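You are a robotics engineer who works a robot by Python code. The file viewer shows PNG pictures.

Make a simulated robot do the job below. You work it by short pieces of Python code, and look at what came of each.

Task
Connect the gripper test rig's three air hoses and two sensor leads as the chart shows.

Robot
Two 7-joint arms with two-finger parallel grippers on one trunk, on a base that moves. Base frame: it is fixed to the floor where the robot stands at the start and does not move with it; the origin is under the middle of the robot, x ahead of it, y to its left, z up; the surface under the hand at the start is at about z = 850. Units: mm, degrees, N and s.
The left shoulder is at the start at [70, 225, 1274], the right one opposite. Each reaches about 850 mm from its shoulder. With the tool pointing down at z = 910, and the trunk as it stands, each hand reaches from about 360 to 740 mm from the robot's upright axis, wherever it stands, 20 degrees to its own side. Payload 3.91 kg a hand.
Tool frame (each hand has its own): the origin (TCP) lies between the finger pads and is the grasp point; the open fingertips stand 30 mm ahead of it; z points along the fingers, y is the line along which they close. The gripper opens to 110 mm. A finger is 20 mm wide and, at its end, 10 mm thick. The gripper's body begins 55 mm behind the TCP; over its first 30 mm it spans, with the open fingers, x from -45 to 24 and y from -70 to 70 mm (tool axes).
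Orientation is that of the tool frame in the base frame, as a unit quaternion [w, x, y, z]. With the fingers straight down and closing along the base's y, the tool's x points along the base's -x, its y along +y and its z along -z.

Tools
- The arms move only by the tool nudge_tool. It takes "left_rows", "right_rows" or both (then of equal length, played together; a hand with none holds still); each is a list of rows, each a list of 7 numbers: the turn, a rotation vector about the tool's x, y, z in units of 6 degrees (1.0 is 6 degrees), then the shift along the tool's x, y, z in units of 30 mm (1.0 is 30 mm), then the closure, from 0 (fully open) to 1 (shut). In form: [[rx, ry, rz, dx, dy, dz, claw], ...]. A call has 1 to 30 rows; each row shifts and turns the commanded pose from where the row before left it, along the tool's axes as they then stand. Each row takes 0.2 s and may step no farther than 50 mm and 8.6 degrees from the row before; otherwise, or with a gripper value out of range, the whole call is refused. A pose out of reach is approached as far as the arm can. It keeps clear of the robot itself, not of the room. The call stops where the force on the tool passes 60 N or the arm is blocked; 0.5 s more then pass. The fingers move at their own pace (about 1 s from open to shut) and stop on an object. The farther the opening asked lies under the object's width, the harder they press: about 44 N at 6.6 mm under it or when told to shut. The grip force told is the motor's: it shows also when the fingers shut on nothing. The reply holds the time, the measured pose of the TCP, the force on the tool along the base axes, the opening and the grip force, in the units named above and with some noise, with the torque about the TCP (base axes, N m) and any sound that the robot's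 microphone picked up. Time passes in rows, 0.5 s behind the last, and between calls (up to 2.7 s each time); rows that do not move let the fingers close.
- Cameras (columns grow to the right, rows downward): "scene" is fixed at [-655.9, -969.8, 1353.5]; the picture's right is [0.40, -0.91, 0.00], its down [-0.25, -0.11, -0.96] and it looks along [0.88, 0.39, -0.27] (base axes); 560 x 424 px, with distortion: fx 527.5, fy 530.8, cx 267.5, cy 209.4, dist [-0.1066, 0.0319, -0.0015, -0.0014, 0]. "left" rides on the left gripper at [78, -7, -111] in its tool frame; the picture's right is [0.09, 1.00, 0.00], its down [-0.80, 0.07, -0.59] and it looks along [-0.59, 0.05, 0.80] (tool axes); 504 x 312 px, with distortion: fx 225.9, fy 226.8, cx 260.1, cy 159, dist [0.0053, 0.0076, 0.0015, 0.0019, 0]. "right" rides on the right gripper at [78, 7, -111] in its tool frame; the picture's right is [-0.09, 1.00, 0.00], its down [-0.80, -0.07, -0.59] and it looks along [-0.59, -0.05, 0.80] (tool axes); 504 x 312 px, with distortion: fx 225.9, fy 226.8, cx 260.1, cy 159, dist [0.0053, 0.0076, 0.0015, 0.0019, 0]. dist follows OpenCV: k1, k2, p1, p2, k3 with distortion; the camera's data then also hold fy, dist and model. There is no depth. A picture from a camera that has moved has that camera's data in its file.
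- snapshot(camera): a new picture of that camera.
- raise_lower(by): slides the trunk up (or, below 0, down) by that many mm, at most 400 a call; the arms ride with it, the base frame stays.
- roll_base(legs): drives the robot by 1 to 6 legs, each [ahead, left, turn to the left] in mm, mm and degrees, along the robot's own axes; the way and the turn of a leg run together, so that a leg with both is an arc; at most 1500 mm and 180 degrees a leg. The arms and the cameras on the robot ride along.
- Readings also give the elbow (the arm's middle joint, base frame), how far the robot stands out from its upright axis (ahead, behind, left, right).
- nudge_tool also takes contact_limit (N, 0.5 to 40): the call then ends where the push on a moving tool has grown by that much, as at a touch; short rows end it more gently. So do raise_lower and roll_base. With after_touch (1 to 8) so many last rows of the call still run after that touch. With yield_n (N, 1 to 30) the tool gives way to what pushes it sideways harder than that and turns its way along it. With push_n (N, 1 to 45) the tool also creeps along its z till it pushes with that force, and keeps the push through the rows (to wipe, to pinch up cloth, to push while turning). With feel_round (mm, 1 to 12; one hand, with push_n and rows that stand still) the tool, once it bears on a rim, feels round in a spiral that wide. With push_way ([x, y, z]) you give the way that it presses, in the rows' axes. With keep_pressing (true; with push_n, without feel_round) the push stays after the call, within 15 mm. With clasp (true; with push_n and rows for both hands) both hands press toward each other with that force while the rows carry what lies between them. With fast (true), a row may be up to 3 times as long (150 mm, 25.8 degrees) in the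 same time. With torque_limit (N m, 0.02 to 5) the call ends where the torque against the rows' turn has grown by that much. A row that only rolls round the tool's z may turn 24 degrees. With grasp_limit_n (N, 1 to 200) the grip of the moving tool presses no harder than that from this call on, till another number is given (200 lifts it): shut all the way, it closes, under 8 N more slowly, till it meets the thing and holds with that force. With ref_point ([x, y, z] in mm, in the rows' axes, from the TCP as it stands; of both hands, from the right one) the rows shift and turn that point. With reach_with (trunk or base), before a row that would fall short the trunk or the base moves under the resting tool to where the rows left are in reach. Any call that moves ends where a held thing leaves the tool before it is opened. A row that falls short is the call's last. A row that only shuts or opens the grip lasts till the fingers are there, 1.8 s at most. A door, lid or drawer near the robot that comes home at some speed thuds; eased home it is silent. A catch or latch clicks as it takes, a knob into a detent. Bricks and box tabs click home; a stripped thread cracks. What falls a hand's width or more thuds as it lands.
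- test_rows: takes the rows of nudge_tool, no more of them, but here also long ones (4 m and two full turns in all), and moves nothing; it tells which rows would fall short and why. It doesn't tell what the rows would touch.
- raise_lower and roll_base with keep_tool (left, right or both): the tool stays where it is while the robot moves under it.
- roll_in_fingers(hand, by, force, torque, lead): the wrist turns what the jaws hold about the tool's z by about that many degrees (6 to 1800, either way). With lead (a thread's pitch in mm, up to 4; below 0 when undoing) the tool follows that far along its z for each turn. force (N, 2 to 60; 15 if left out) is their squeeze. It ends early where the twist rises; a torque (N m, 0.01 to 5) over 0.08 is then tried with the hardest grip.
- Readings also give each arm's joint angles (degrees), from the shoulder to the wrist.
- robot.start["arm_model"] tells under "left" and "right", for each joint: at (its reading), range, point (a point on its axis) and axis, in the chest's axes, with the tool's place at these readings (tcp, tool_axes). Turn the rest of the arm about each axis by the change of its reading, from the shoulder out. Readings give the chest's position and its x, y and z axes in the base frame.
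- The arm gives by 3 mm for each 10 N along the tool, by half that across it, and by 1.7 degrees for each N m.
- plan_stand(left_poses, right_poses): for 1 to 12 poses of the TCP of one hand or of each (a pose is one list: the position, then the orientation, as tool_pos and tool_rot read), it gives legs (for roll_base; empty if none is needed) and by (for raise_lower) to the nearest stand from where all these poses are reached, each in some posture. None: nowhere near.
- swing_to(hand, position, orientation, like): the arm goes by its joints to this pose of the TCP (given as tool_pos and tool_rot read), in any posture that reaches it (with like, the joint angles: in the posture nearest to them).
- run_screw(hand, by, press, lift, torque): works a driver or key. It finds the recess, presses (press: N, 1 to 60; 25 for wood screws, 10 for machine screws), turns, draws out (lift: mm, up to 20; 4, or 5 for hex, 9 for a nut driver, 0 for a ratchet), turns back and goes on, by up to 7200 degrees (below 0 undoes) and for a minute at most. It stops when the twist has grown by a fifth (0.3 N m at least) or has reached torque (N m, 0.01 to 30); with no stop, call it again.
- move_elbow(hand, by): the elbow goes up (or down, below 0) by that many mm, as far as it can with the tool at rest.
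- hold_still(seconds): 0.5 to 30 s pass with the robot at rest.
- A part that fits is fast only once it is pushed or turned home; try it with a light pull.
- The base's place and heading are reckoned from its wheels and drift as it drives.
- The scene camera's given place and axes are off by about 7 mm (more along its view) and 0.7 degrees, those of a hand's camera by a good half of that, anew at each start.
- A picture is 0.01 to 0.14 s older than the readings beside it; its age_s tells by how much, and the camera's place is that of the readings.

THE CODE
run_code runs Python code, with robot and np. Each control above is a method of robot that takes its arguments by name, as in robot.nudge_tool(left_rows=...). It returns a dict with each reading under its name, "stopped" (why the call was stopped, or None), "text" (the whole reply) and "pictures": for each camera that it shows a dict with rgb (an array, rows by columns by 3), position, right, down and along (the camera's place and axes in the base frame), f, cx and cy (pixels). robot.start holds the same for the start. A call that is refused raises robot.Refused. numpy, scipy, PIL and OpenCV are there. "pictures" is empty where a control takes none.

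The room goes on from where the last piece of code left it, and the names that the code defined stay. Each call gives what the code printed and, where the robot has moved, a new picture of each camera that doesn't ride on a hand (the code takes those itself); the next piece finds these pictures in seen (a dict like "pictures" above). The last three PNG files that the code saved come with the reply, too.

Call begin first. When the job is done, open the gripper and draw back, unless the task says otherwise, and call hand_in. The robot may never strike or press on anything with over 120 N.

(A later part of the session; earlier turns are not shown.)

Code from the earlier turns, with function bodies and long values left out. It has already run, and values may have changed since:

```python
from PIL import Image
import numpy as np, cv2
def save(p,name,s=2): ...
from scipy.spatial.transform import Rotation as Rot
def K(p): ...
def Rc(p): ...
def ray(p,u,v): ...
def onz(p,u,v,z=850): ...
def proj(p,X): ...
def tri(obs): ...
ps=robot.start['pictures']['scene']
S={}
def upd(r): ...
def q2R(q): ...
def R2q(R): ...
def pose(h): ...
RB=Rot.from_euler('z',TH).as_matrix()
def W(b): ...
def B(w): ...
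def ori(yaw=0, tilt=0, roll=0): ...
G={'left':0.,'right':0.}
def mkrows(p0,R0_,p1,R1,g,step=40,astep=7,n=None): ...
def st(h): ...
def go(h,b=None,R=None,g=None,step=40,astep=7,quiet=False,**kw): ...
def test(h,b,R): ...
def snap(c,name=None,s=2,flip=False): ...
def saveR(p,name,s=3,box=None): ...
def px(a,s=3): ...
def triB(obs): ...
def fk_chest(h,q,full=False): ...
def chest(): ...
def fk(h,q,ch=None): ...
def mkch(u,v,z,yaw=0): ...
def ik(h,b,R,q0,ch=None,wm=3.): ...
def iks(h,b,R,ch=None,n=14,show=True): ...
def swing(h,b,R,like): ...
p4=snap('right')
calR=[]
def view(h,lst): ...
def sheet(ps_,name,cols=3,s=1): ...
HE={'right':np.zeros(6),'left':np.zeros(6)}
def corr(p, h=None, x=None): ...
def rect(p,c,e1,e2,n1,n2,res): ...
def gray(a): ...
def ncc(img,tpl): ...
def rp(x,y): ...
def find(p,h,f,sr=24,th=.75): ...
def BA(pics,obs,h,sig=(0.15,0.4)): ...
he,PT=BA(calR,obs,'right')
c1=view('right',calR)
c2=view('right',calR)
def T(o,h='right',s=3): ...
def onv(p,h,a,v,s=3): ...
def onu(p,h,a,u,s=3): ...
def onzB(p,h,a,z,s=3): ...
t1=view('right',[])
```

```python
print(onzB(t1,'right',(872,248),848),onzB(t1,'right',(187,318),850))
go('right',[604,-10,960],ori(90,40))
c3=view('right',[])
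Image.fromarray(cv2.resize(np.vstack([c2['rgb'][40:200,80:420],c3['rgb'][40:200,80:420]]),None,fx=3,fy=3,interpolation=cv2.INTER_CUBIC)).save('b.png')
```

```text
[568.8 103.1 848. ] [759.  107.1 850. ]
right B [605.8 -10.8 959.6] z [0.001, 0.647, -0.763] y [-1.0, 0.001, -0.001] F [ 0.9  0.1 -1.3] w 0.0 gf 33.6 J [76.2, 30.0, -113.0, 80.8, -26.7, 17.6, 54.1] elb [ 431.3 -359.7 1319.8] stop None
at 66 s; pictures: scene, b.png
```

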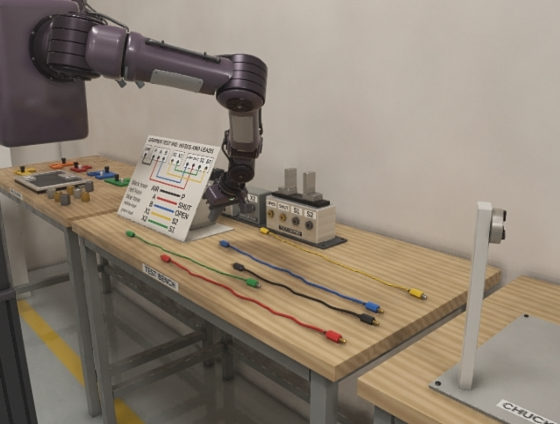

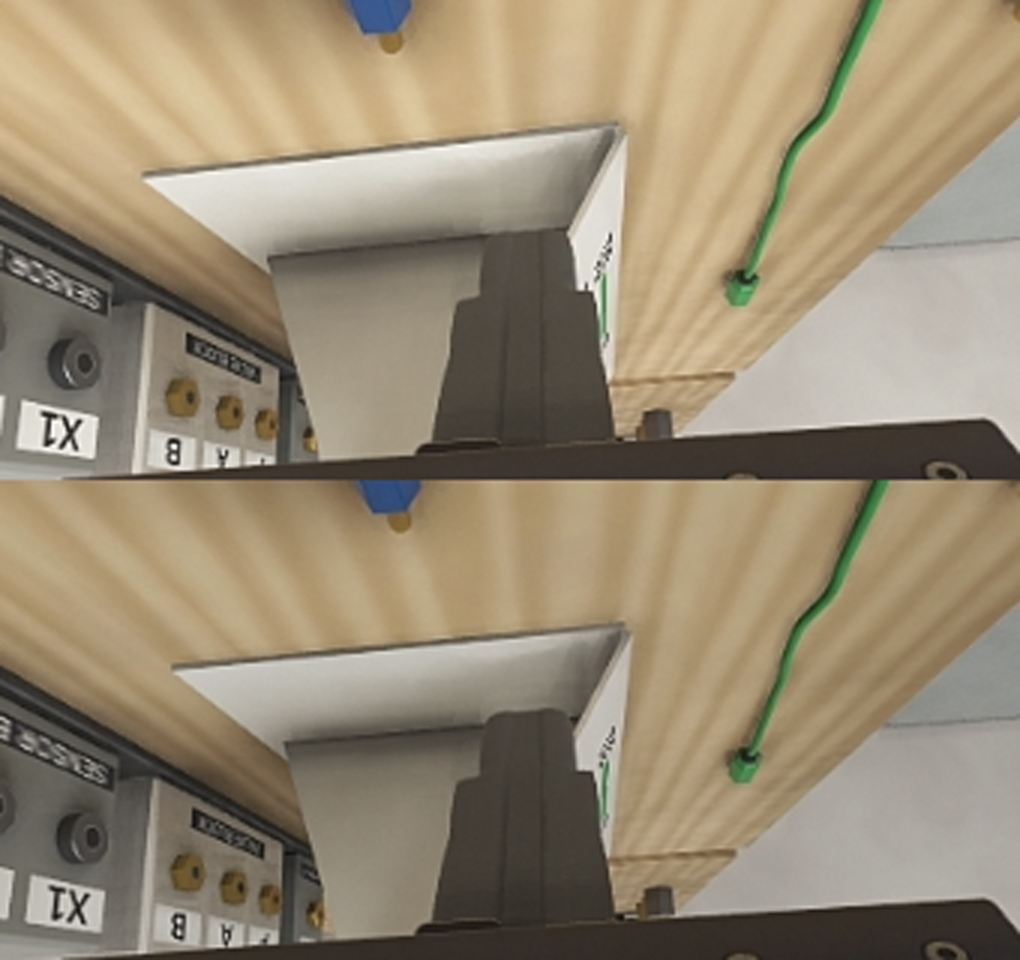

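```python
go('right',[600,-250,1100],ori(30,35),g=0.6)
test('left',[620,560,1250],ori(0,25))
iks('left',[620,560,1250],ori(0,25))
iks('left',[620,560,1200],ori(40,35))
```

```text
right B [ 598.8 -249.3 1101.6] z [0.496, 0.281, -0.822] y [-0.498, 0.867, -0.004] F [-0.2  0.9 -0.4] w 43.7 gf 0.0 J [84.3, 76.9, -98.6, 119.0, -43.1, -13.3, 94.6] elb [ 255.9 -512.  1381.1] stop None
every row is in reach
   left [-13.2 116.8   1.8  84.7 -52.1  23.9 103. ] margin 30 elbow [ 223.5  494.1 1518.2]
   left [142.2  17.8 130.2  86.6  41.8  28.3 162.7] margin 9 elbow [ 354.9  332.7 1604.6]
   left [ 115.4   80.9 -100.5   77.4  -80.1    2.1   86.7] margin 4 elbow [ 234.9  519.6 1415.7]
   left [  43.8   17.4   41.    89.9    0.2 -115.   -44. ] margin 0 elbow [ 378.5  328.1 1197.3]
   left [ 111.1    6.7   95.4   75.6   84.    -2.3 -172. ] margin 0 elbow [ 448.8  280.9 1495.3]
   left [ 22.1  20.   28.3 101.3  10.9 -95.5  -2.3] margin 19 elbow [ 293.4  337.5 1139.1]
   left [ 86.3  84.1 -79.6  93.6 -72.3 -26.  133.9] margin 12 elbow [ 223.5  522.8 1390.6]
   left [ 103.6  -12.1   99.5   96.6   56.9  -12.4 -134.2] margin 11 elbow [ 462.   182.3 1457.5]
at 69 s; pictures: scene
```

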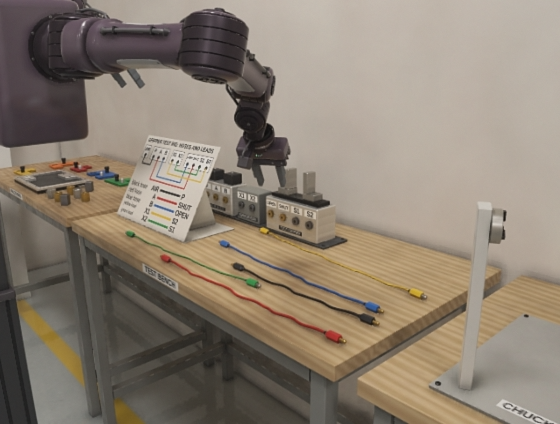

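```python
calL=[]
go('left',[620,560,1250],ori(0,25))
a=view('left',calL)
go('left',[540,640,1250],ori(0,12))
b=view('left',calL)
saveR(a,'a.png'); saveR(b,'b.png')
```

```text
left B [ 619.   560.8 1249.8] z [0.426, -0.001, -0.905] y [0.0, 1.0, -0.001] F [-0.4  0.4 -0.5] w 109.9 gf 0.1 J [139.8, 79.8, -128.7, 78.8, -76.4, 7.0, 88.5] elb [ 224.2  516.  1433.8] stop None
left B [ 565.3  616.8 1250.4] z [0.272, -0.0, -0.962] y [0.004, 1.0, 0.001] F [-0.6  0.7 -0.3] w 109.9 gf 0.1 J [153.5, 75.6, -147.5, 68.1, -83.9, 13.8, 77.7] elb [ 224.2  511.3 1452.6] stop None
at 73 s; pictures: scene, a.png, b.png
```

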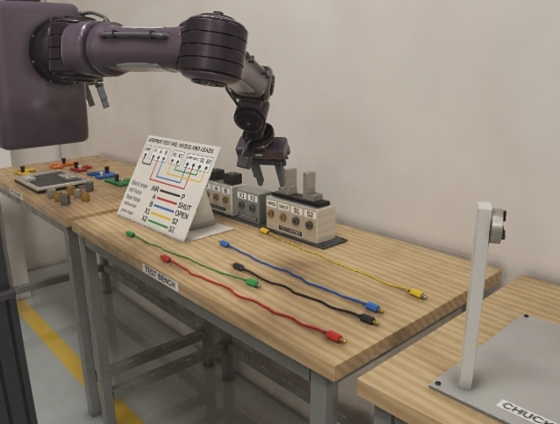

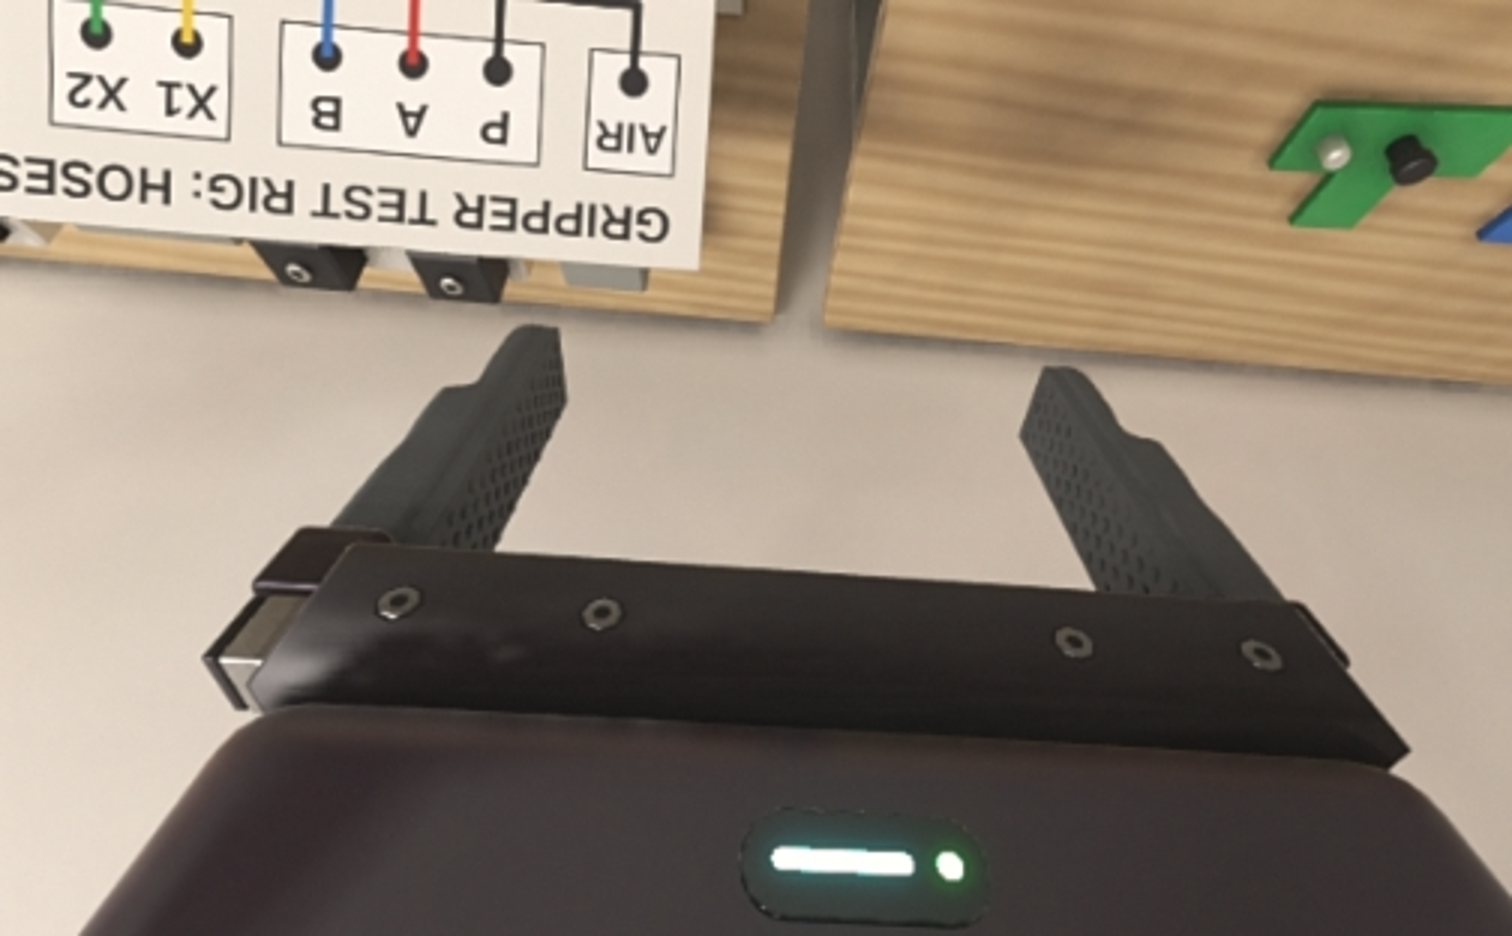

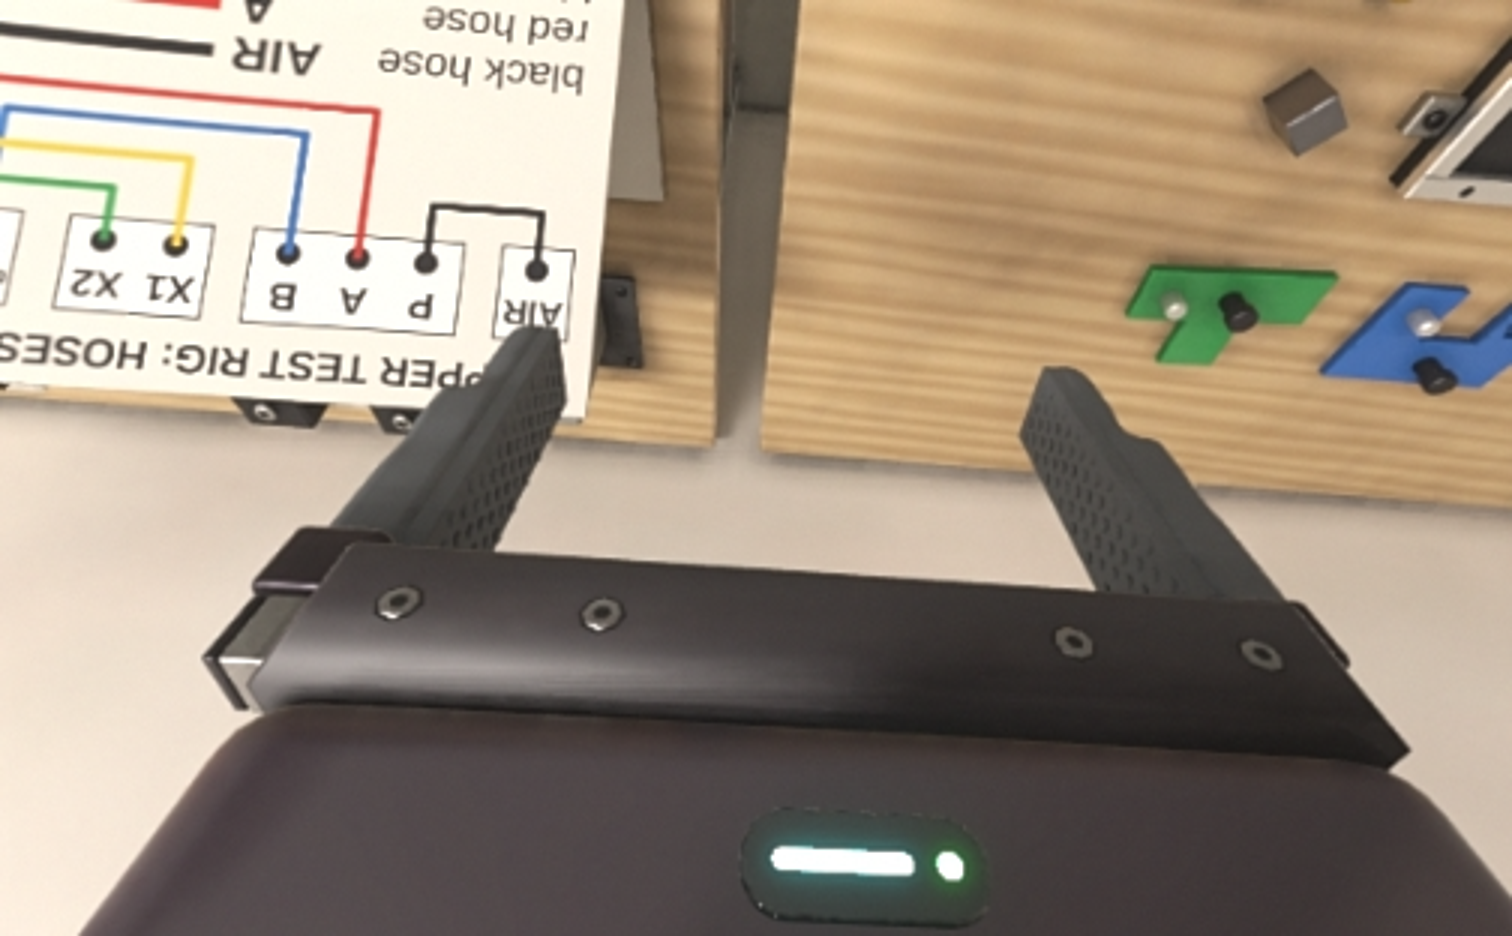

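```python
print('TL',T([(a,698,269),(b,582,418)],'left'))
print('BL',T([(a,741,13),(b,663,200)],'left'))
print('tblBL',T([(a,772,320),(b,714,443)],'left'))
print('nbBR',T([(a,825,325),(b,763,449)],'left'))
print('green',T([(a,1271,166),(b,1127,314)],'left'))
for n,l in [('cube',(1280,110)),('nb edge',(798,5)),('my edge',(722,5)),('frame',(1392,183))]: print(n,onzB(b,'left',l,850))
for n,l in [('nut1',(196,612)),('nut2',(257,602)),('nut3',(174,602)),('cube',(267,572)),('nbFR',(203,660)),('myFL',(218,663)),('green',(365,559))]: print(n,B(onz(ps,*px(l),850)))
print(onzB(c1,'right',(1203,525),850),onzB(c1,'right',(1280,512),850),onzB(c1,'right',(1370,410),850),onzB(c1,'right',(1382,404),850))
```

```text
TL (array([ 701.7,  531.3, 1119.7]), [0.2, 0.2])
BL (array([748.9, 531. , 848. ]), [0.5, 0.5])
tblBL (array([1047.5,  570.9,  836.7]), [1.8, 1.8])
nbBR (array([1045.3,  626.5,  840.7]), [0.8, 0.8])
green (array([809.5, 925.6, 860.7]), [1.5, 1.5])
cube [643.5 949.8 850. ]
nb edge [610.6 621.3 850. ]
my edge [614.8 574.6 850. ]
frame [ 684.9 1061.1  850. ]
nut1 [479.1 732.1 850. ]
nut2 [556.5 727.5 850. ]
nut3 [476.1 799.  850. ]
cube [632.3 872.  850. ]
nbFR [407.3 525.4 850. ]
myFL [415.7 503.  850. ]
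green [768.2 852.1 850. ]
[564.3 969.5 850. ] [471.1 963.6 850. ] [416.5 564.9 850. ] [409.6 554.4 850. ]
at 73 s; pictures: none, as the robot has not moved
```

```python
go('right',[600,-250,1240],ori(10,45))
r=upd(robot.roll_base(legs=[[0,250,0]])); 
def base(): 
    x,y,hd=S['robot x, y, heading']; print('base',B([x,y,0])[:2],'hd',round(hd+24.5,1),'chest z',S['chest position'][2],S['stopped'])
base(); st('left')
test('left',[480,760,1130],ori(0,10))
```

```text
right B [ 601.8 -251.9 1238.8] z [0.695, 0.123, -0.708] y [-0.173, 0.985, 0.001] F [-0.3 -1.1 -0.1] w 43.7 gf 0.1 J [94.0, 79.2, -82.7, 131.3, -63.1, -21.4, 127.1] elb [ 243.1 -516.8 1397. ] stop None
base [106.4 252.1] hd 0.1 chest z 1386.6 None
left B [ 562.1  869.1 1247.9] z [0.272, -0.002, -0.962] y [-0.0, 1.0, -0.002] F [ 0.3  0.3 -0.4] w 109.9 gf 0.1 J [153.4, 75.7, -147.5, 68.2, -83.8, 13.8, 77.7] elb [ 221.8  763.1 1456.1] stop None
left hand would fall short: row 1, 2, 3, 4, 5 (row 1: joint 3, 5 at its end (1 is at the shoulder); short by 33.0 mm and 1.0 degrees; another posture of the arm reaches the last pose; with reach_with the robot looks for a place from which the rows are in reach)
at 77 s; pictures: scene
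```

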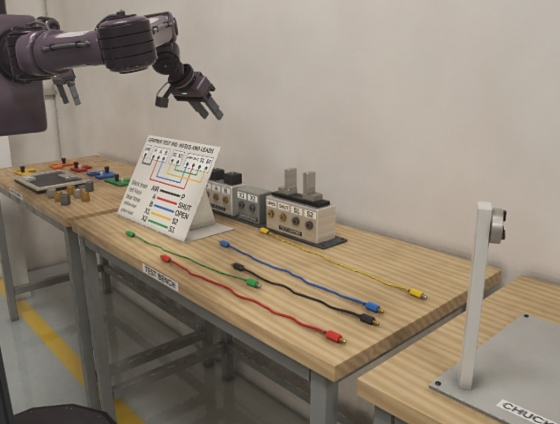

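```python
iks('left',[520,720,1150],ori(0,15))
go('left',[600,780,1200],ori(0,30))
upd(robot.move_elbow(hand='left',by=-120)); st('left')
test('left',[500,720,1130],ori(0,12))
```

```text
left [  3.6 113.6 -18.  112.7 -53.8  10.3 114.6] margin 30 elbow [ 182.4  758.4 1500.4]
   left [135.9   2.  128.6 113.9  42.6  14.2 158.8] margin 13 elbow [ 387.9  507.9 1591.9]
   left [-32.8  84.8  40.4 108.2 -83.9  -5.8 104.2] margin 0 elbow [ 175.7  780.5 1364.7]
left B [ 600.7  778.4 1201.6] z [0.498, 0.002, -0.867] y [-0.004, 1.0, 0.0] F [-0.6  0.4  0.4] w 109.9 gf 0.0 J [148.1, 92.1, -137.6, 94.4, -70.5, -2.7, 92.4] elb [ 183.6  775.7 1380.4] stop None
left B [ 600.5  778.8 1201.7] z [0.499, -0.0, -0.867] y [-0.002, 1.0, -0.001] F [-0.2  0.   0.6] w 109.9 gf 0.1 J [148.1, 92.1, -137.6, 94.3, -70.5, -2.6, 92.3] elb [ 183.6  775.7 1380.4] stop None
every row is in reach
at 79 s; pictures: scene
```

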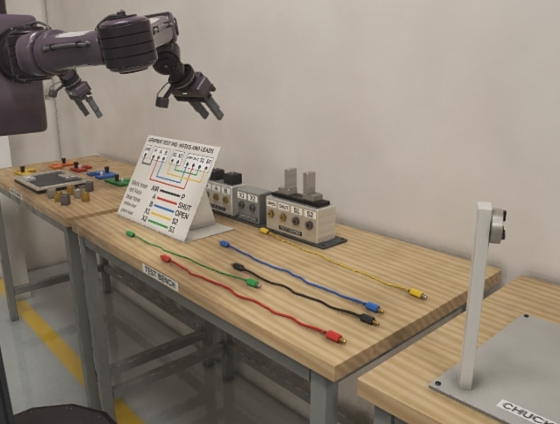

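```python
go('left',[500,740,1150],ori(0,12))
a=view('left',calL); saveR(a,'a.png')
def topview(p,h,c,nu,nv,res=1,name=None,z=850,grid=50):
    im=rect(corr(p,h),[c[0],c[1],z],[0,-1.,0],[-1.,0,0],nv,nu,res).copy()
    if grid:
        for u in range(-2000,2000,grid):
            y=int(round((c[0]-u)/res+(nu-1)/2))
            if 0<=y<nu: cv2.line(im,(0,y),(12,y),(255,0,255),1); cv2.putText(im,str(u),(14,y+4),0,.4,(255,0,255),1)
            x=int(round((c[1]-u)/res+(nv-1)/2))
            if 0<=x<nv: cv2.line(im,(x,0),(x,12),(255,0,255),1); cv2.putText(im,str(u),(x-12,24),0,.4,(255,0,255),1)
    if name: Image.fromarray(im).save(name)
    return im
topview(a,'left',(700,750),750,800,1,'b.png');
```

```text
left B [ 502.   740.3 1150.2] z [0.211, 0.005, -0.978] y [0.004, 1.0, 0.005] F [-0.1  0.3  0.1] w 109.9 gf 0.0 J [121.5, 96.7, -116.2, 106.5, -83.9, -4.4, 99.8] elb [ 158.9  777.  1381.7] stop None
at 81 s; pictures: scene, a.png, b.png
```

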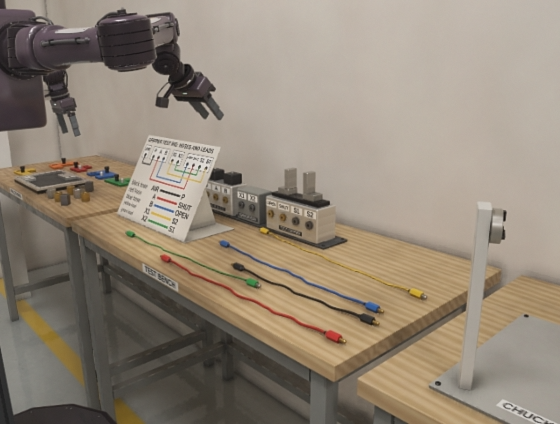

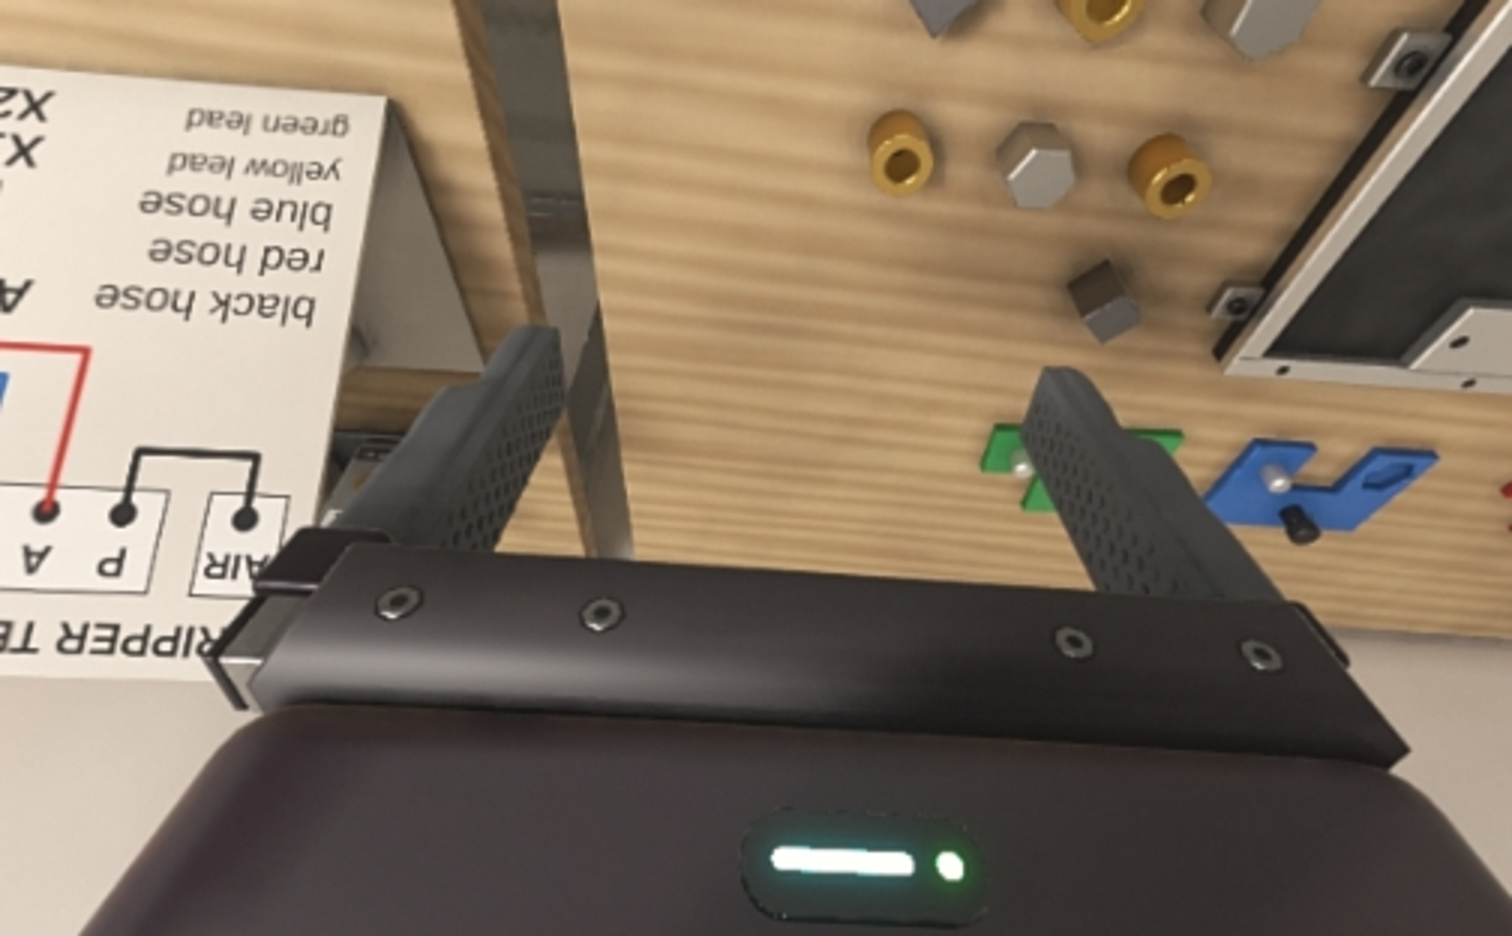

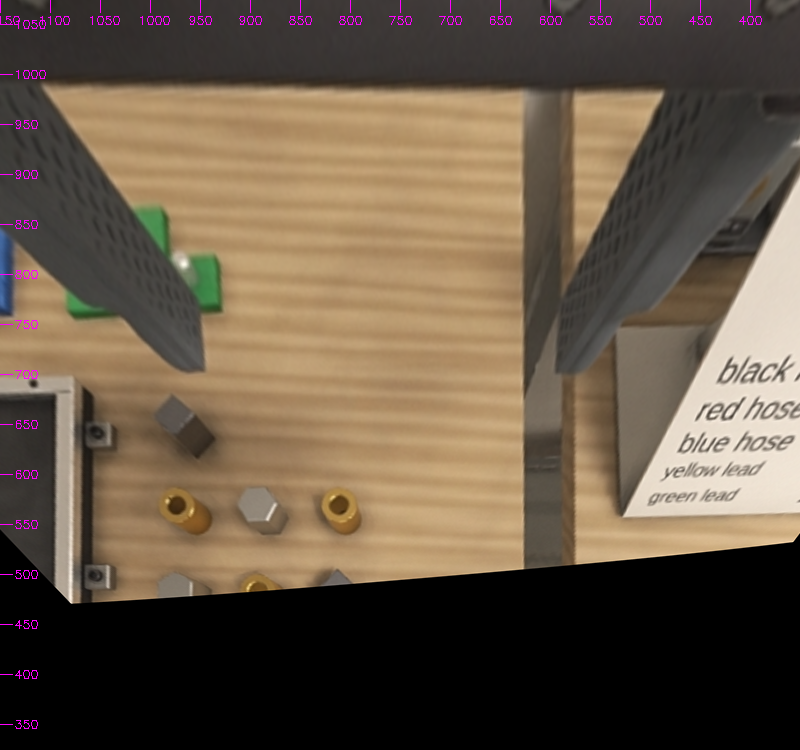

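```python
def Rz(a): return Rot.from_euler('z',a,degrees=True).as_matrix()
def chartR(a=25,yaw=1.4,sl=61):
    s,c=np.sin(np.radians(sl)),np.cos(np.radians(sl))
    d=np.array([-c,0,-s]); y=np.array([-s,0,c]); z=np.cos(np.radians(a))*d+np.sin(np.radians(a))*np.array([0,1.,0])
    return RB@Rz(yaw)@np.stack([np.cross(y,z),y,z],1)
for v,hd,z in [(400,0,1386),(400,20,1386),(480,25,1386),(480,25,1440),(550,35,1386)]:
    print(v,hd,z); ch=mkch(110,v,z,hd)
    iks('right',[703,319,1101],chartR(),ch,n=8); print('  pre'); iks('right',[730,295,1160],chartR(),ch,n=8)
print('park')
for v,hd,z in [(700,0,1386),(800,0,1386),(700,15,1386)]:
    print(v,hd,z); ch=mkch(110,v,z,hd); iks('right',[770,620,1101],chartR(yaw=-90),ch,n=8)
```

```text
400 0 1386
   right [  71.5   -3.6   46.5    4.8  -57.5 -115.   -25.1] margin 0 elbow [ 466.3  181.8 1305.2]
   right [  75.5  -11.8    6.2    4.9   57.4 -115.  -132.2] margin 0 elbow [ 466.8  236.6 1333.1]
  pre
   right [  82.9   -8.    12.     2.    40.3 -115.  -116.7] margin 0 elbow [ 474.8  214.9 1370.2]
400 20 1386
   right [ 103.    37.4 -134.    61.   -64.2   63.5   49.8] margin 13 elbow [ 536.5  136.8 1429.5]
  pre
   right [ 109.2   30.3 -147.    51.5  -71.    78.6   39.3] margin 0 elbow [ 537.3  167.7 1458.5]
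480 25 1386
   right [ 108.3   50.8 -142.5   63.   -71.6   63.8   35.5] margin 5 elbow [ 535.4  184.9 1435.2]
  pre
480 25 1440
   right [-66.  136.6   3.6  71.7   0.2  69.2  86.6] margin 0 elbow [ 539.9  208.6 1512.4]
  pre
   right [-60.4 136.2   3.2  66.9 -10.4  78.1  78.8] margin 6 elbow [ 532.   203.  1531.7]
550 35 1386
   right [-40.  121.7 -16.6  75.4 -32.3  73.9  53.9] margin 25 elbow [ 532.9  259.3 1492.1]
   right [130.8  51.  144.9  73.   45.   72.8 110.6] margin 2 elbow [ 550.4  293.7 1492.6]
  pre
   right [-35.9 127.4 -28.   70.8 -10.7  84.7  69.3] margin 20 elbow [ 527.8  273.4 1518.9]
   right [141.5  53.7 145.   68.1  33.4  84.9 105.1] margin 2 elbow [ 531.2  270.3 1509. ]
park
700 0 1386
   right [ 67.5  31.2 -66.9  72.3 -56.4 -12.  123.2] margin 28 elbow [ 426.   337.4 1293.1]
   right [ 42.5   5.3  -5.6  66.9 -72.9 -55.7  87.8] margin 11 elbow [ 393.9  451.2 1180.3]
800 0 1386
   right [ 70.7  43.2 -72.5  73.4 -54.4  -0.7 119.8] margin 30 elbow [ 397.8  385.8 1316.7]
   right [ 42.  -14.7  39.1  71.9 -59.6 -88.5  38.5] margin 8 elbow [ 385.1  641.1 1179.4]
700 15 1386
   right [ 56.6  56.1 -57.7  89.6 -54.9 -12.6 130. ] margin 29 elbow [ 446.4  311.5 1296.8]
   right [ 34.  -18.8  43.   90.4 -50.8 -91.   35.2] margin 4 elbow [ 378.5  627.9 1156. ]
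at 81 s; pictures: none, as the robot has not moved
```

```python
q0=np.array([75,40,-85,70,-50,10,60.])
res=[]
for hd in (20,35,50,65):
  for v in (100,200,300,400):
    for z in (1300,1386,1440):
      for a_ in (25,35):
        ch=mkch(115,v,z,hd)
        q,e,m=ik('right',[703,319,1101],chartR(a_),q0,ch); q2,e2,m2=ik('right',[730,295,1160],chartR(a_),q,ch)
        if max(e,e2)<2: res.append((min(m,m2),hd,v,z,a_,q,q2))
res.sort(key=lambda r:-r[0])
for r_ in res[:14]: print(*r_)
```

```text
42.814441264394105 65 100 1386 35 [  3.8  95.1 -25.6  90.5 -41.2  42.1  84.7] [ 10.7 103.8 -31.5  89.6 -40.6  51.3  86.7]
40.12391078249709 65 100 1440 35 [ 31.5  86.9 -55.   84.7 -43.9  38.6  77.7] [  2.3  97.8 -27.1  86.1 -39.9  47.9  82.4]
38.91311266155952 65 200 1440 35 [ 25.2 103.  -67.9  92.7 -21.   48.2  83.2] [ 35.1 108.1 -69.1  90.9 -34.2  54.7  77.1]
38.37664538163244 50 400 1440 35 [  9.5 102.1 -53.6  85.2 -36.   58.8  59.5] [  5.2 108.6 -48.3  81.9 -39.3  67.8  57.6]
38.19301915648873 65 200 1440 25 [  6.4 100.9 -43.4  89.6 -39.2  46.8  75.8] [  9.3 108.8 -45.2  88.6 -41.2  55.5  74.7]
37.04359920401242 50 300 1386 35 [ -2.4 102.6 -27.4  92.4 -40.5  52.9  71.6] [  0.  110.  -28.6  89.  -42.1  62.6  71.1]
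35.51849105276416 65 100 1300 35 [ 14.3 104.7 -29.4  95.6 -41.9  48.1  92.2] [ 14.4 111.5 -27.2  91.2 -45.   57.8  90.9]
33.99243742552876 65 200 1386 35 [ 37.4 108.1 -70.3  97.  -31.8  49.5  81.5] [ 36.6 113.  -63.5  93.5 -40.9  57.4  77.4]
33.8209836442919 50 400 1440 25 [-14.8 105.4 -30.   85.2 -42.8  55.9  57.5] [-12.4 113.2 -33.9  82.1 -42.9  65.9  56.2]
32.30220544577479 65 200 1386 25 [ 13.4 107.7 -46.1  94.3 -40.8  50.2  78.8] [ 13.1 114.7 -44.3  91.2 -44.7  59.5  75.8]
32.009892735712924 50 400 1386 35 [ 16.  109.  -55.5  90.1 -38.9  61.6  61.2] [  9.3 115.  -48.6  85.  -42.4  71.6  58.4]
31.934689298594265 65 300 1440 25 [ 24.  109.6 -72.8  92.  -31.5  53.1  69.8] [ 23.5 115.1 -68.3  88.7 -40.6  61.1  63.7]
31.321870300755762 65 300 1440 35 [ 21.7 111.7 -82.2  93.2  -2.4  56.1  84.4] [ 41.5 115.7 -83.9  89.2 -35.1  62.4  65.8]
29.552694739825654 35 100 1440 35 [  80.4   33.6 -101.1   53.9  -52.3   43.8   73. ] [  89.6   36.7 -107.5   55.2  -54.4   50.7   74. ]
at 81 s; pictures: none, as the robot has not moved
```

```python
go('left',[560,640,1260],ori(0,55))
upd(robot.raise_lower(by=35))
r=upd(robot.roll_base(legs=[[0,0,45]])); base(); st('right'); st('left')
test('right',[735,275,1175],chartR(32))
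iks('right',[703,319,1101],chartR(32),n=8)
```

```text
left B [ 560.2  641.5 1258.4] z [0.819, 0.003, -0.574] y [-0.003, 1.0, 0.0] F [-0.2 -0.5  0.2] w 109.9 gf 0.0 J [124.7, 114.0, -111.7, 135.3, -53.8, -21.0, 102.7] elb [  86.8  756.3 1333. ] stop None
base [104.3 248.6] hd 45.9 chest z 1431.9 None
right B [ 630.4  432.5 1273.3] z [0.397, 0.585, -0.707] y [-0.825, 0.565, 0.003] F [ 1.7  0.4 -0.6] w 43.7 gf 0.1 J [84.6, 79.2, -75.2, 131.0, -62.3, -23.3, 125.4] elb [ 570.    -7.9 1432.9] stop None
left B [ 143.1  850.7 1294.5] z [0.572, 0.586, -0.573] y [-0.715, 0.699, 0.0] F [ 0.1 -0.3  0.3] w 109.9 gf 0.1 J [125.3, 114.2, -112.1, 135.2, -54.0, -21.0, 102.6] elb [-269.   596.5 1363.4] stop None
every row is in reach
   right [ 79.8  73.  -99.7  76.6 -60.9  42.9  60.6] margin 23 elbow [ 582.6   22.2 1410.8]
   right [105.9  28.3 147.   71.   78.6  31.  149.5] margin 0 elbow [ 594.7  219.6 1487.3]
at 87 s; pictures: scene
```

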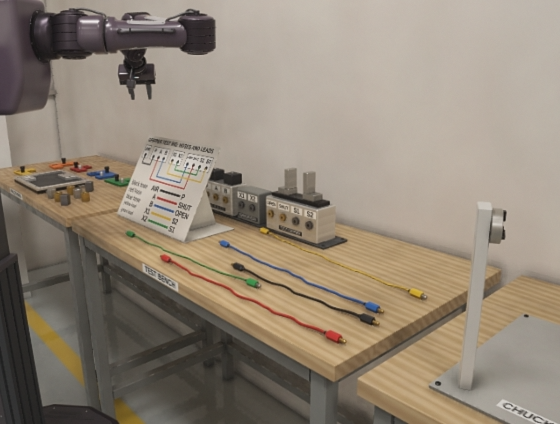

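```python
go('right',[690,240,1230],ori(70,25,10))
a=view('right',[]); saveR(a,'a.png')
go('right',[745,260,1190],chartR(32))
b=view('right',[]); saveR(b,'b.png')
```

```text
right B [ 691.4  240.4 1231.6] z [-0.005, 0.45, -0.893] y [-0.926, 0.334, 0.174] F [-0.4  0.2  0.9] w 43.7 gf 0.1 J [78.1, 101.5, -72.5, 111.9, -71.4, 18.8, 82.9] elb [ 495.4  -92.9 1446.2] stop None
right B [ 744.8  260.4 1189.9] z [-0.422, 0.52, -0.743] y [-0.876, -0.021, 0.482] F [-0.5  0.6  0.2] w 43.7 gf 0.1 J [97.4, 75.2, -105.3, 67.1, -84.4, 46.9, 44.0] elb [ 581.2    8.4 1439.4] stop None
at 92 s; pictures: scene, a.png, b.png
```

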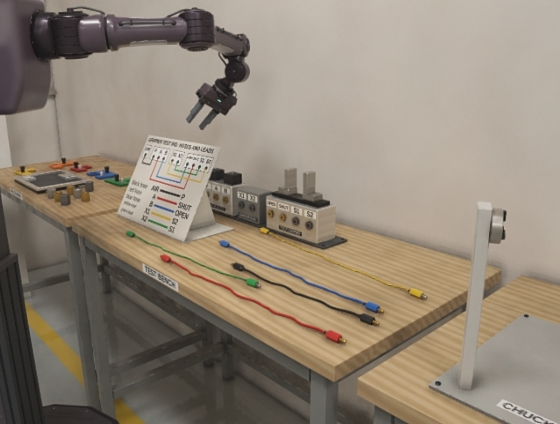

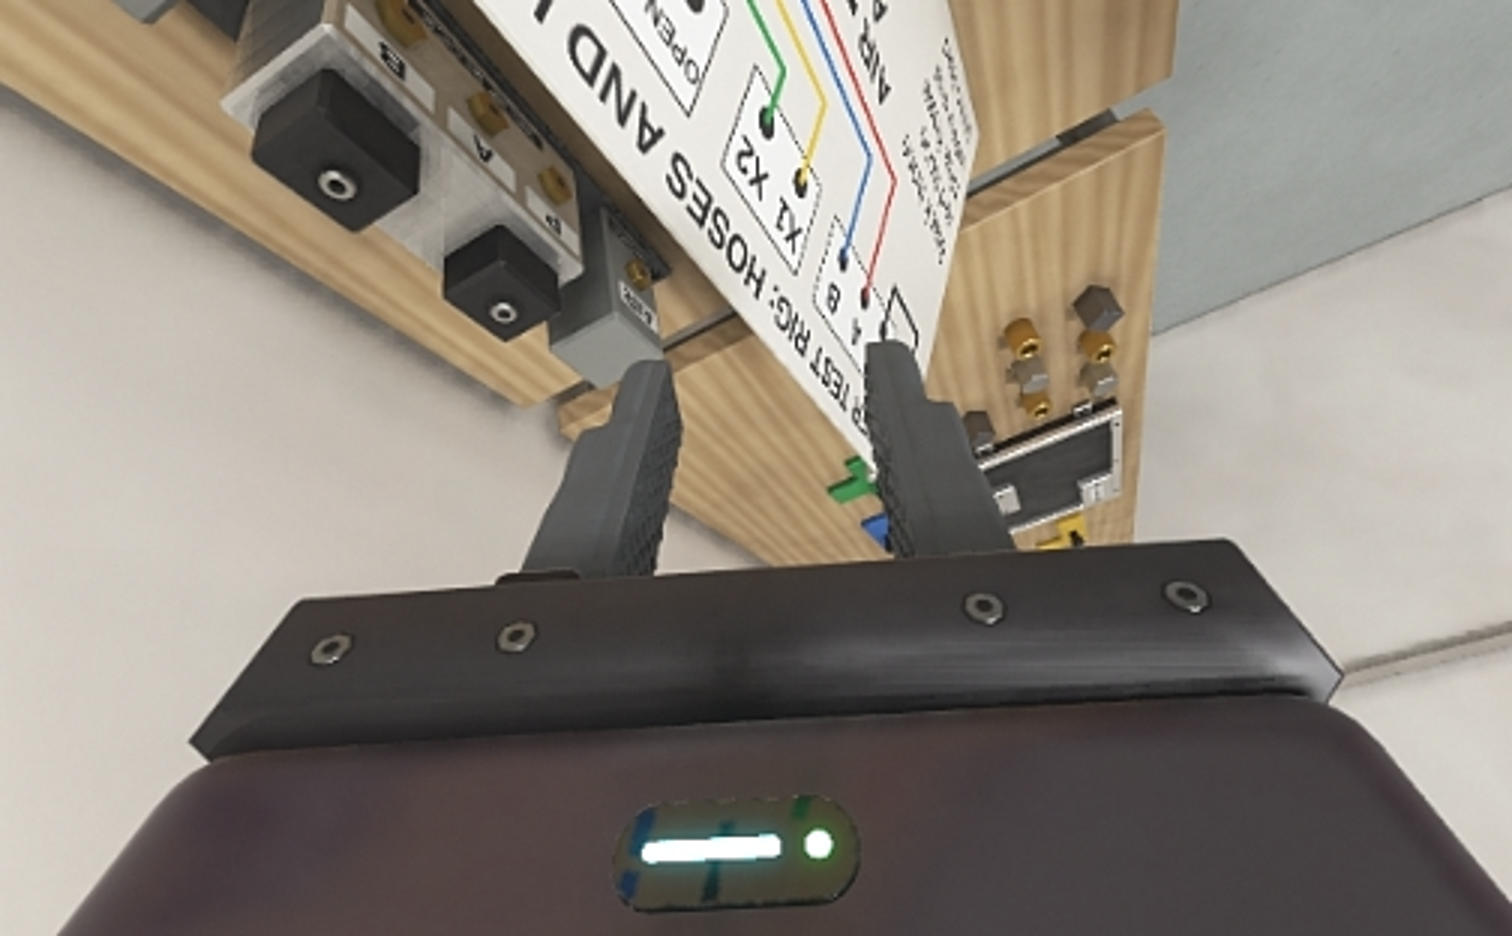

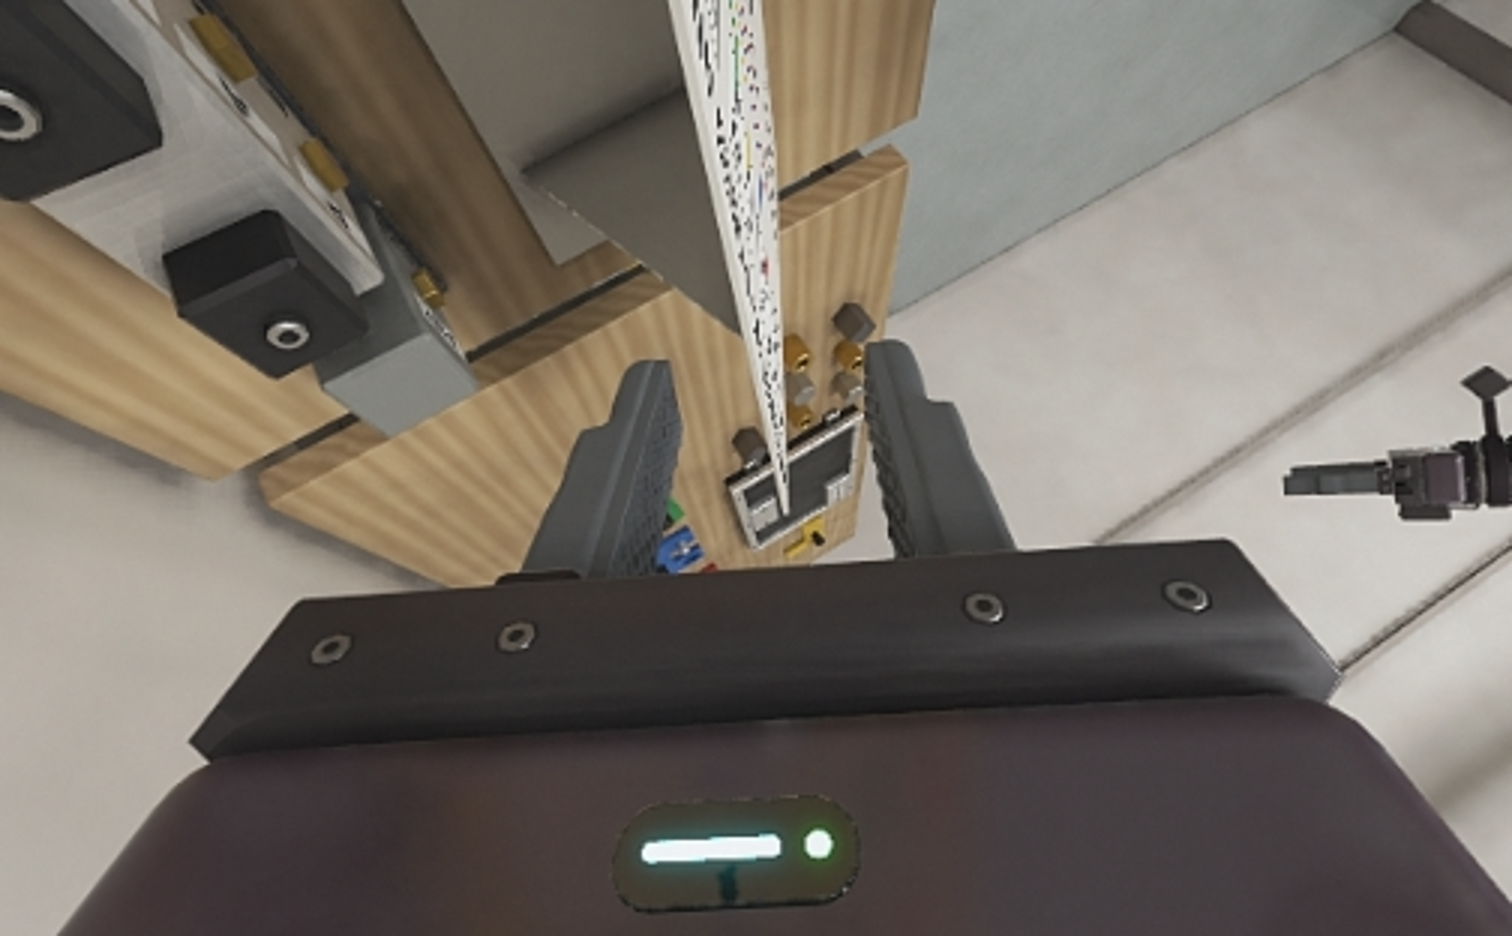

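```python
def plane(p,a1,a2,h='right'):
    o,d1=ray(corr(p,h),*px(a1)); _,d2=ray(corr(p,h),*px(a2)); n=np.cross(d1,d2); n/=np.linalg.norm(n); return B(n),B(n)@B(o)
n1,k1=plane(a,(474,0),(872,470)); n2,k2=plane(b,(670,0),(785,514))
for v in (200,320,450,530): print(np.linalg.solve(np.array([n1,n2,[0,1,0]]),[k1,k2,v]))
print('FL',onzB(a,'right',(980,133),851),'BL',onzB(b,'right',(561,266),851))
o,d=ray(corr(b,'right'),*px((785,514))); o=B(o);d=B(d); print('TL',o+d*(k1-n1@o)/(n1@d))
print('coil',T([(a,505,312),(b,287,335)]),'AIR',T([(a,644,272),(b,436,287)]),'P',T([(a,560,180),(b,332,160)]))
print('tbl',T([(a,1172,76),(b,918,116)]),'nb',T([(a,1163,129),(b,909,163)]),'tblB',T([(a,522,407),(b,215,480)]),'nbB',T([(a,558,428),(b,272,505)]))
```

```text
[ 716.7  200.  1110.5]
[ 712.6  320.  1110.4]
[ 708.2  450.  1110.4]
[ 705.5  530.  1110.4]
FL [551.3 530.5 851. ] BL [745.  539.4 851. ]
TL [ 705.1  540.9 1110.4]
coil (array([864. , 359.2, 991.6]), [0.5, 0.5]) AIR (array([819. , 455.2, 902.2]), [1.0, 1.0]) P (array([819.1, 361.1, 903.3]), [1.0, 1.0])
tbl (array([400. , 580.6, 839.6]), [0.9, 0.9]) nb (array([404.5, 627.6, 842.5]), [1.3, 1.3]) tblB (array([1033.3,  565.7,  859.1]), [1.0, 1.0]) nbB (array([1029.7,  614.7,  861.7]), [2.1, 2.1])
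at 92 s; pictures: none, as the robot has not moved
```

```python
Rg=chartR(32,yaw=1.9,sl=60); zg=RB.T@Rg[:,2]; Pg=np.array([707,323,1104.])
go('right',Pg-55*zg,Rg)
go('right',Pg,Rg,step=10,contact_limit=4)
a=view('right',[]); saveR(a,'a.png')
```

```text
right B [ 730.2  293.6 1145.7] z [-0.442, 0.519, -0.732] y [-0.865, -0.031, 0.5] F [-0.   0.3  0.2] w 43.7 gf 0.0 J [94.1, 72.5, -111.0, 71.0, -69.5, 49.3, 54.0] elb [ 581.6   19.7 1435.2] stop None
right B [ 707.4  323.9 1102.1] z [-0.442, 0.518, -0.732] y [-0.865, -0.029, 0.502] F [ 0.2 -0.1  0.8] w 43.7 gf 0.0 J [85.5, 71.4, -107.5, 75.5, -58.6, 45.9, 62.1] elb [ 586.6   28.2 1419. ] stop None
at 96 s; pictures: scene, a.png
```

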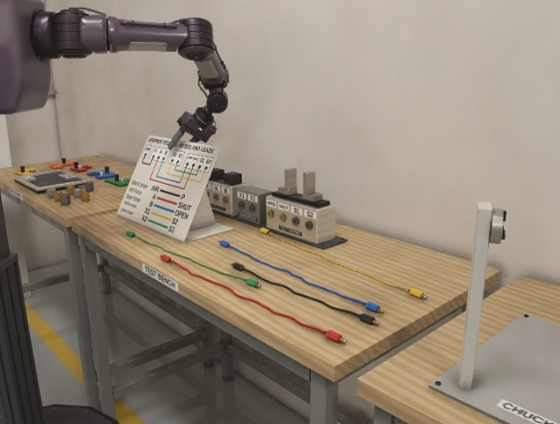

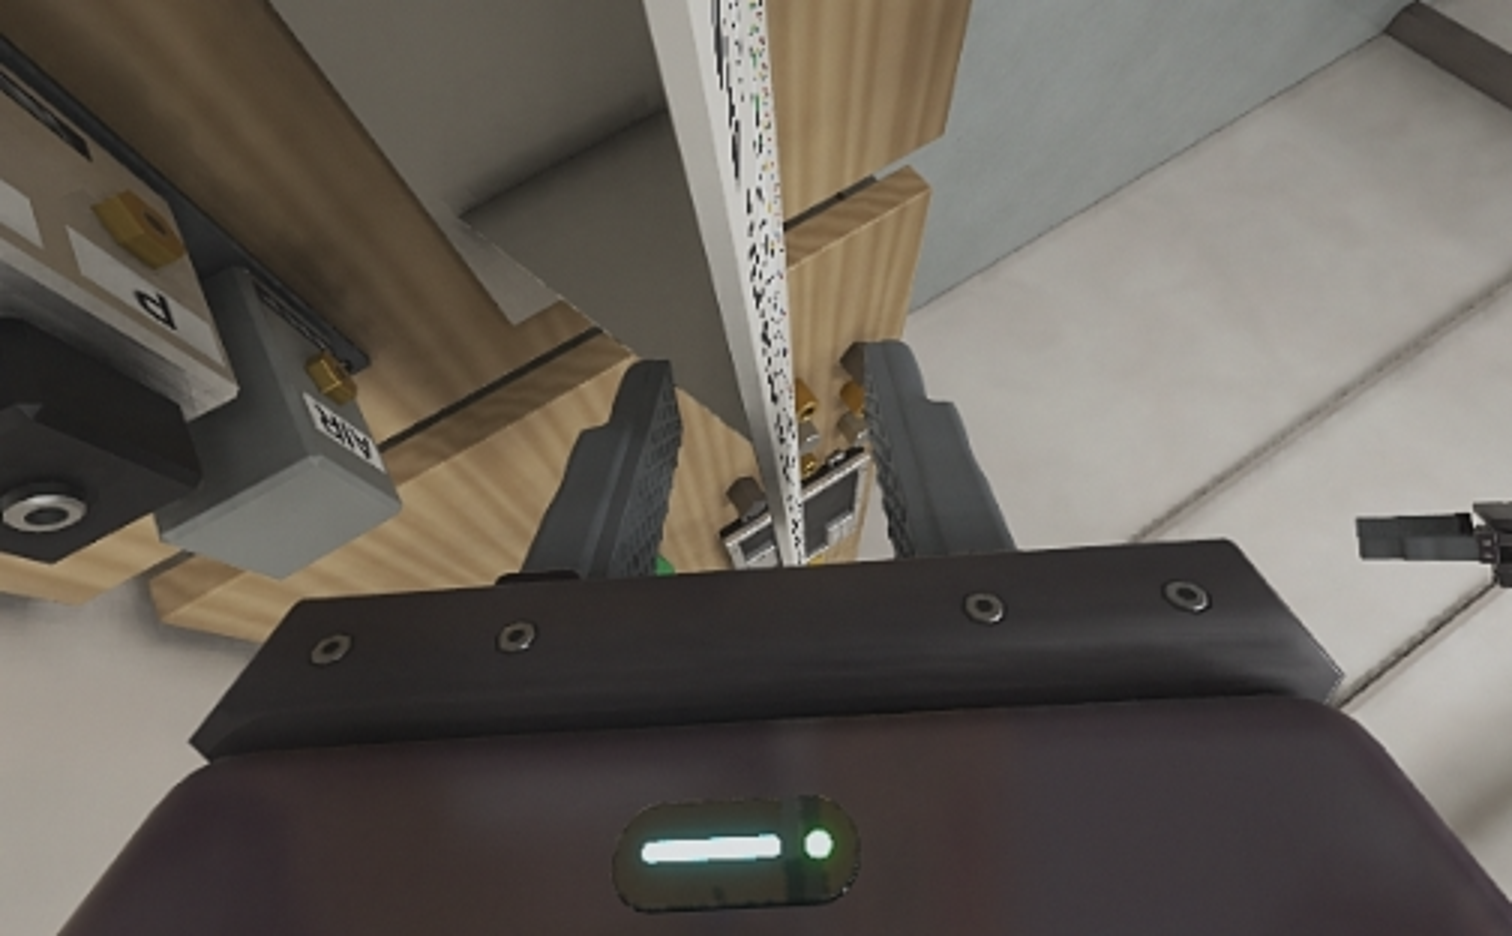

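```python
def grip(h,g,n=1,**kw):
    g0=G[h]; G[h]=g
    rows=[[0,0,0,0,0,0,float(g0+(g-g0)*(i+1)/n)] for i in range(n)]+[[0,0,0,0,0,0,float(g)]]*3
    r=upd(robot.nudge_tool(**{h+'_rows':rows},**kw)); st(h); return r
def rel(h,d,R=None,**kw): return go(h,B(pose(h)[0])+np.array(d,float),R,**kw)
grip('right',1.0,5)
chart_grasp=(B(pose('right')[0]),pose('right')[1].copy())
rel('right',[0,0,30],step=6)
r=upd(robot.hold_still(seconds=1)); st('right'); print(B(S['right_ft_torque'])*100)
a=view('right',[]); saveR(a,'a.png')
```

```text
right B [ 707.9  324.  1102.2] z [-0.446, 0.511, -0.735] y [-0.863, -0.029, 0.504] F [-0.7 -0.8  0.2] w 2.7 gf 44.2 J [85.5, 71.0, -107.6, 75.0, -58.9, 46.1, 61.9] elb [ 588.8   32.3 1419.6] stop None
right B [ 707.5  321.9 1132.9] z [-0.445, 0.514, -0.733] y [-0.864, -0.03, 0.503] F [-0.  -0.4 -2.3] w 2.7 gf 43.9 J [89.1, 73.2, -106.1, 77.6, -63.8, 45.3, 61.6] elb [ 583.9   21.1 1425.8] stop None
right B [ 707.7  322.4 1133.2] z [-0.442, 0.513, -0.736] y [-0.865, -0.027, 0.5] F [ 0.6  0.4 -3.1] w 2.7 gf 44.2 J [89.2, 73.1, -106.0, 77.6, -63.9, 45.2, 61.6] elb [ 586.9   20.5 1426.9] stop None
[  0.8 -13.9   2. ]
at 101 s; pictures: scene, a.png
```

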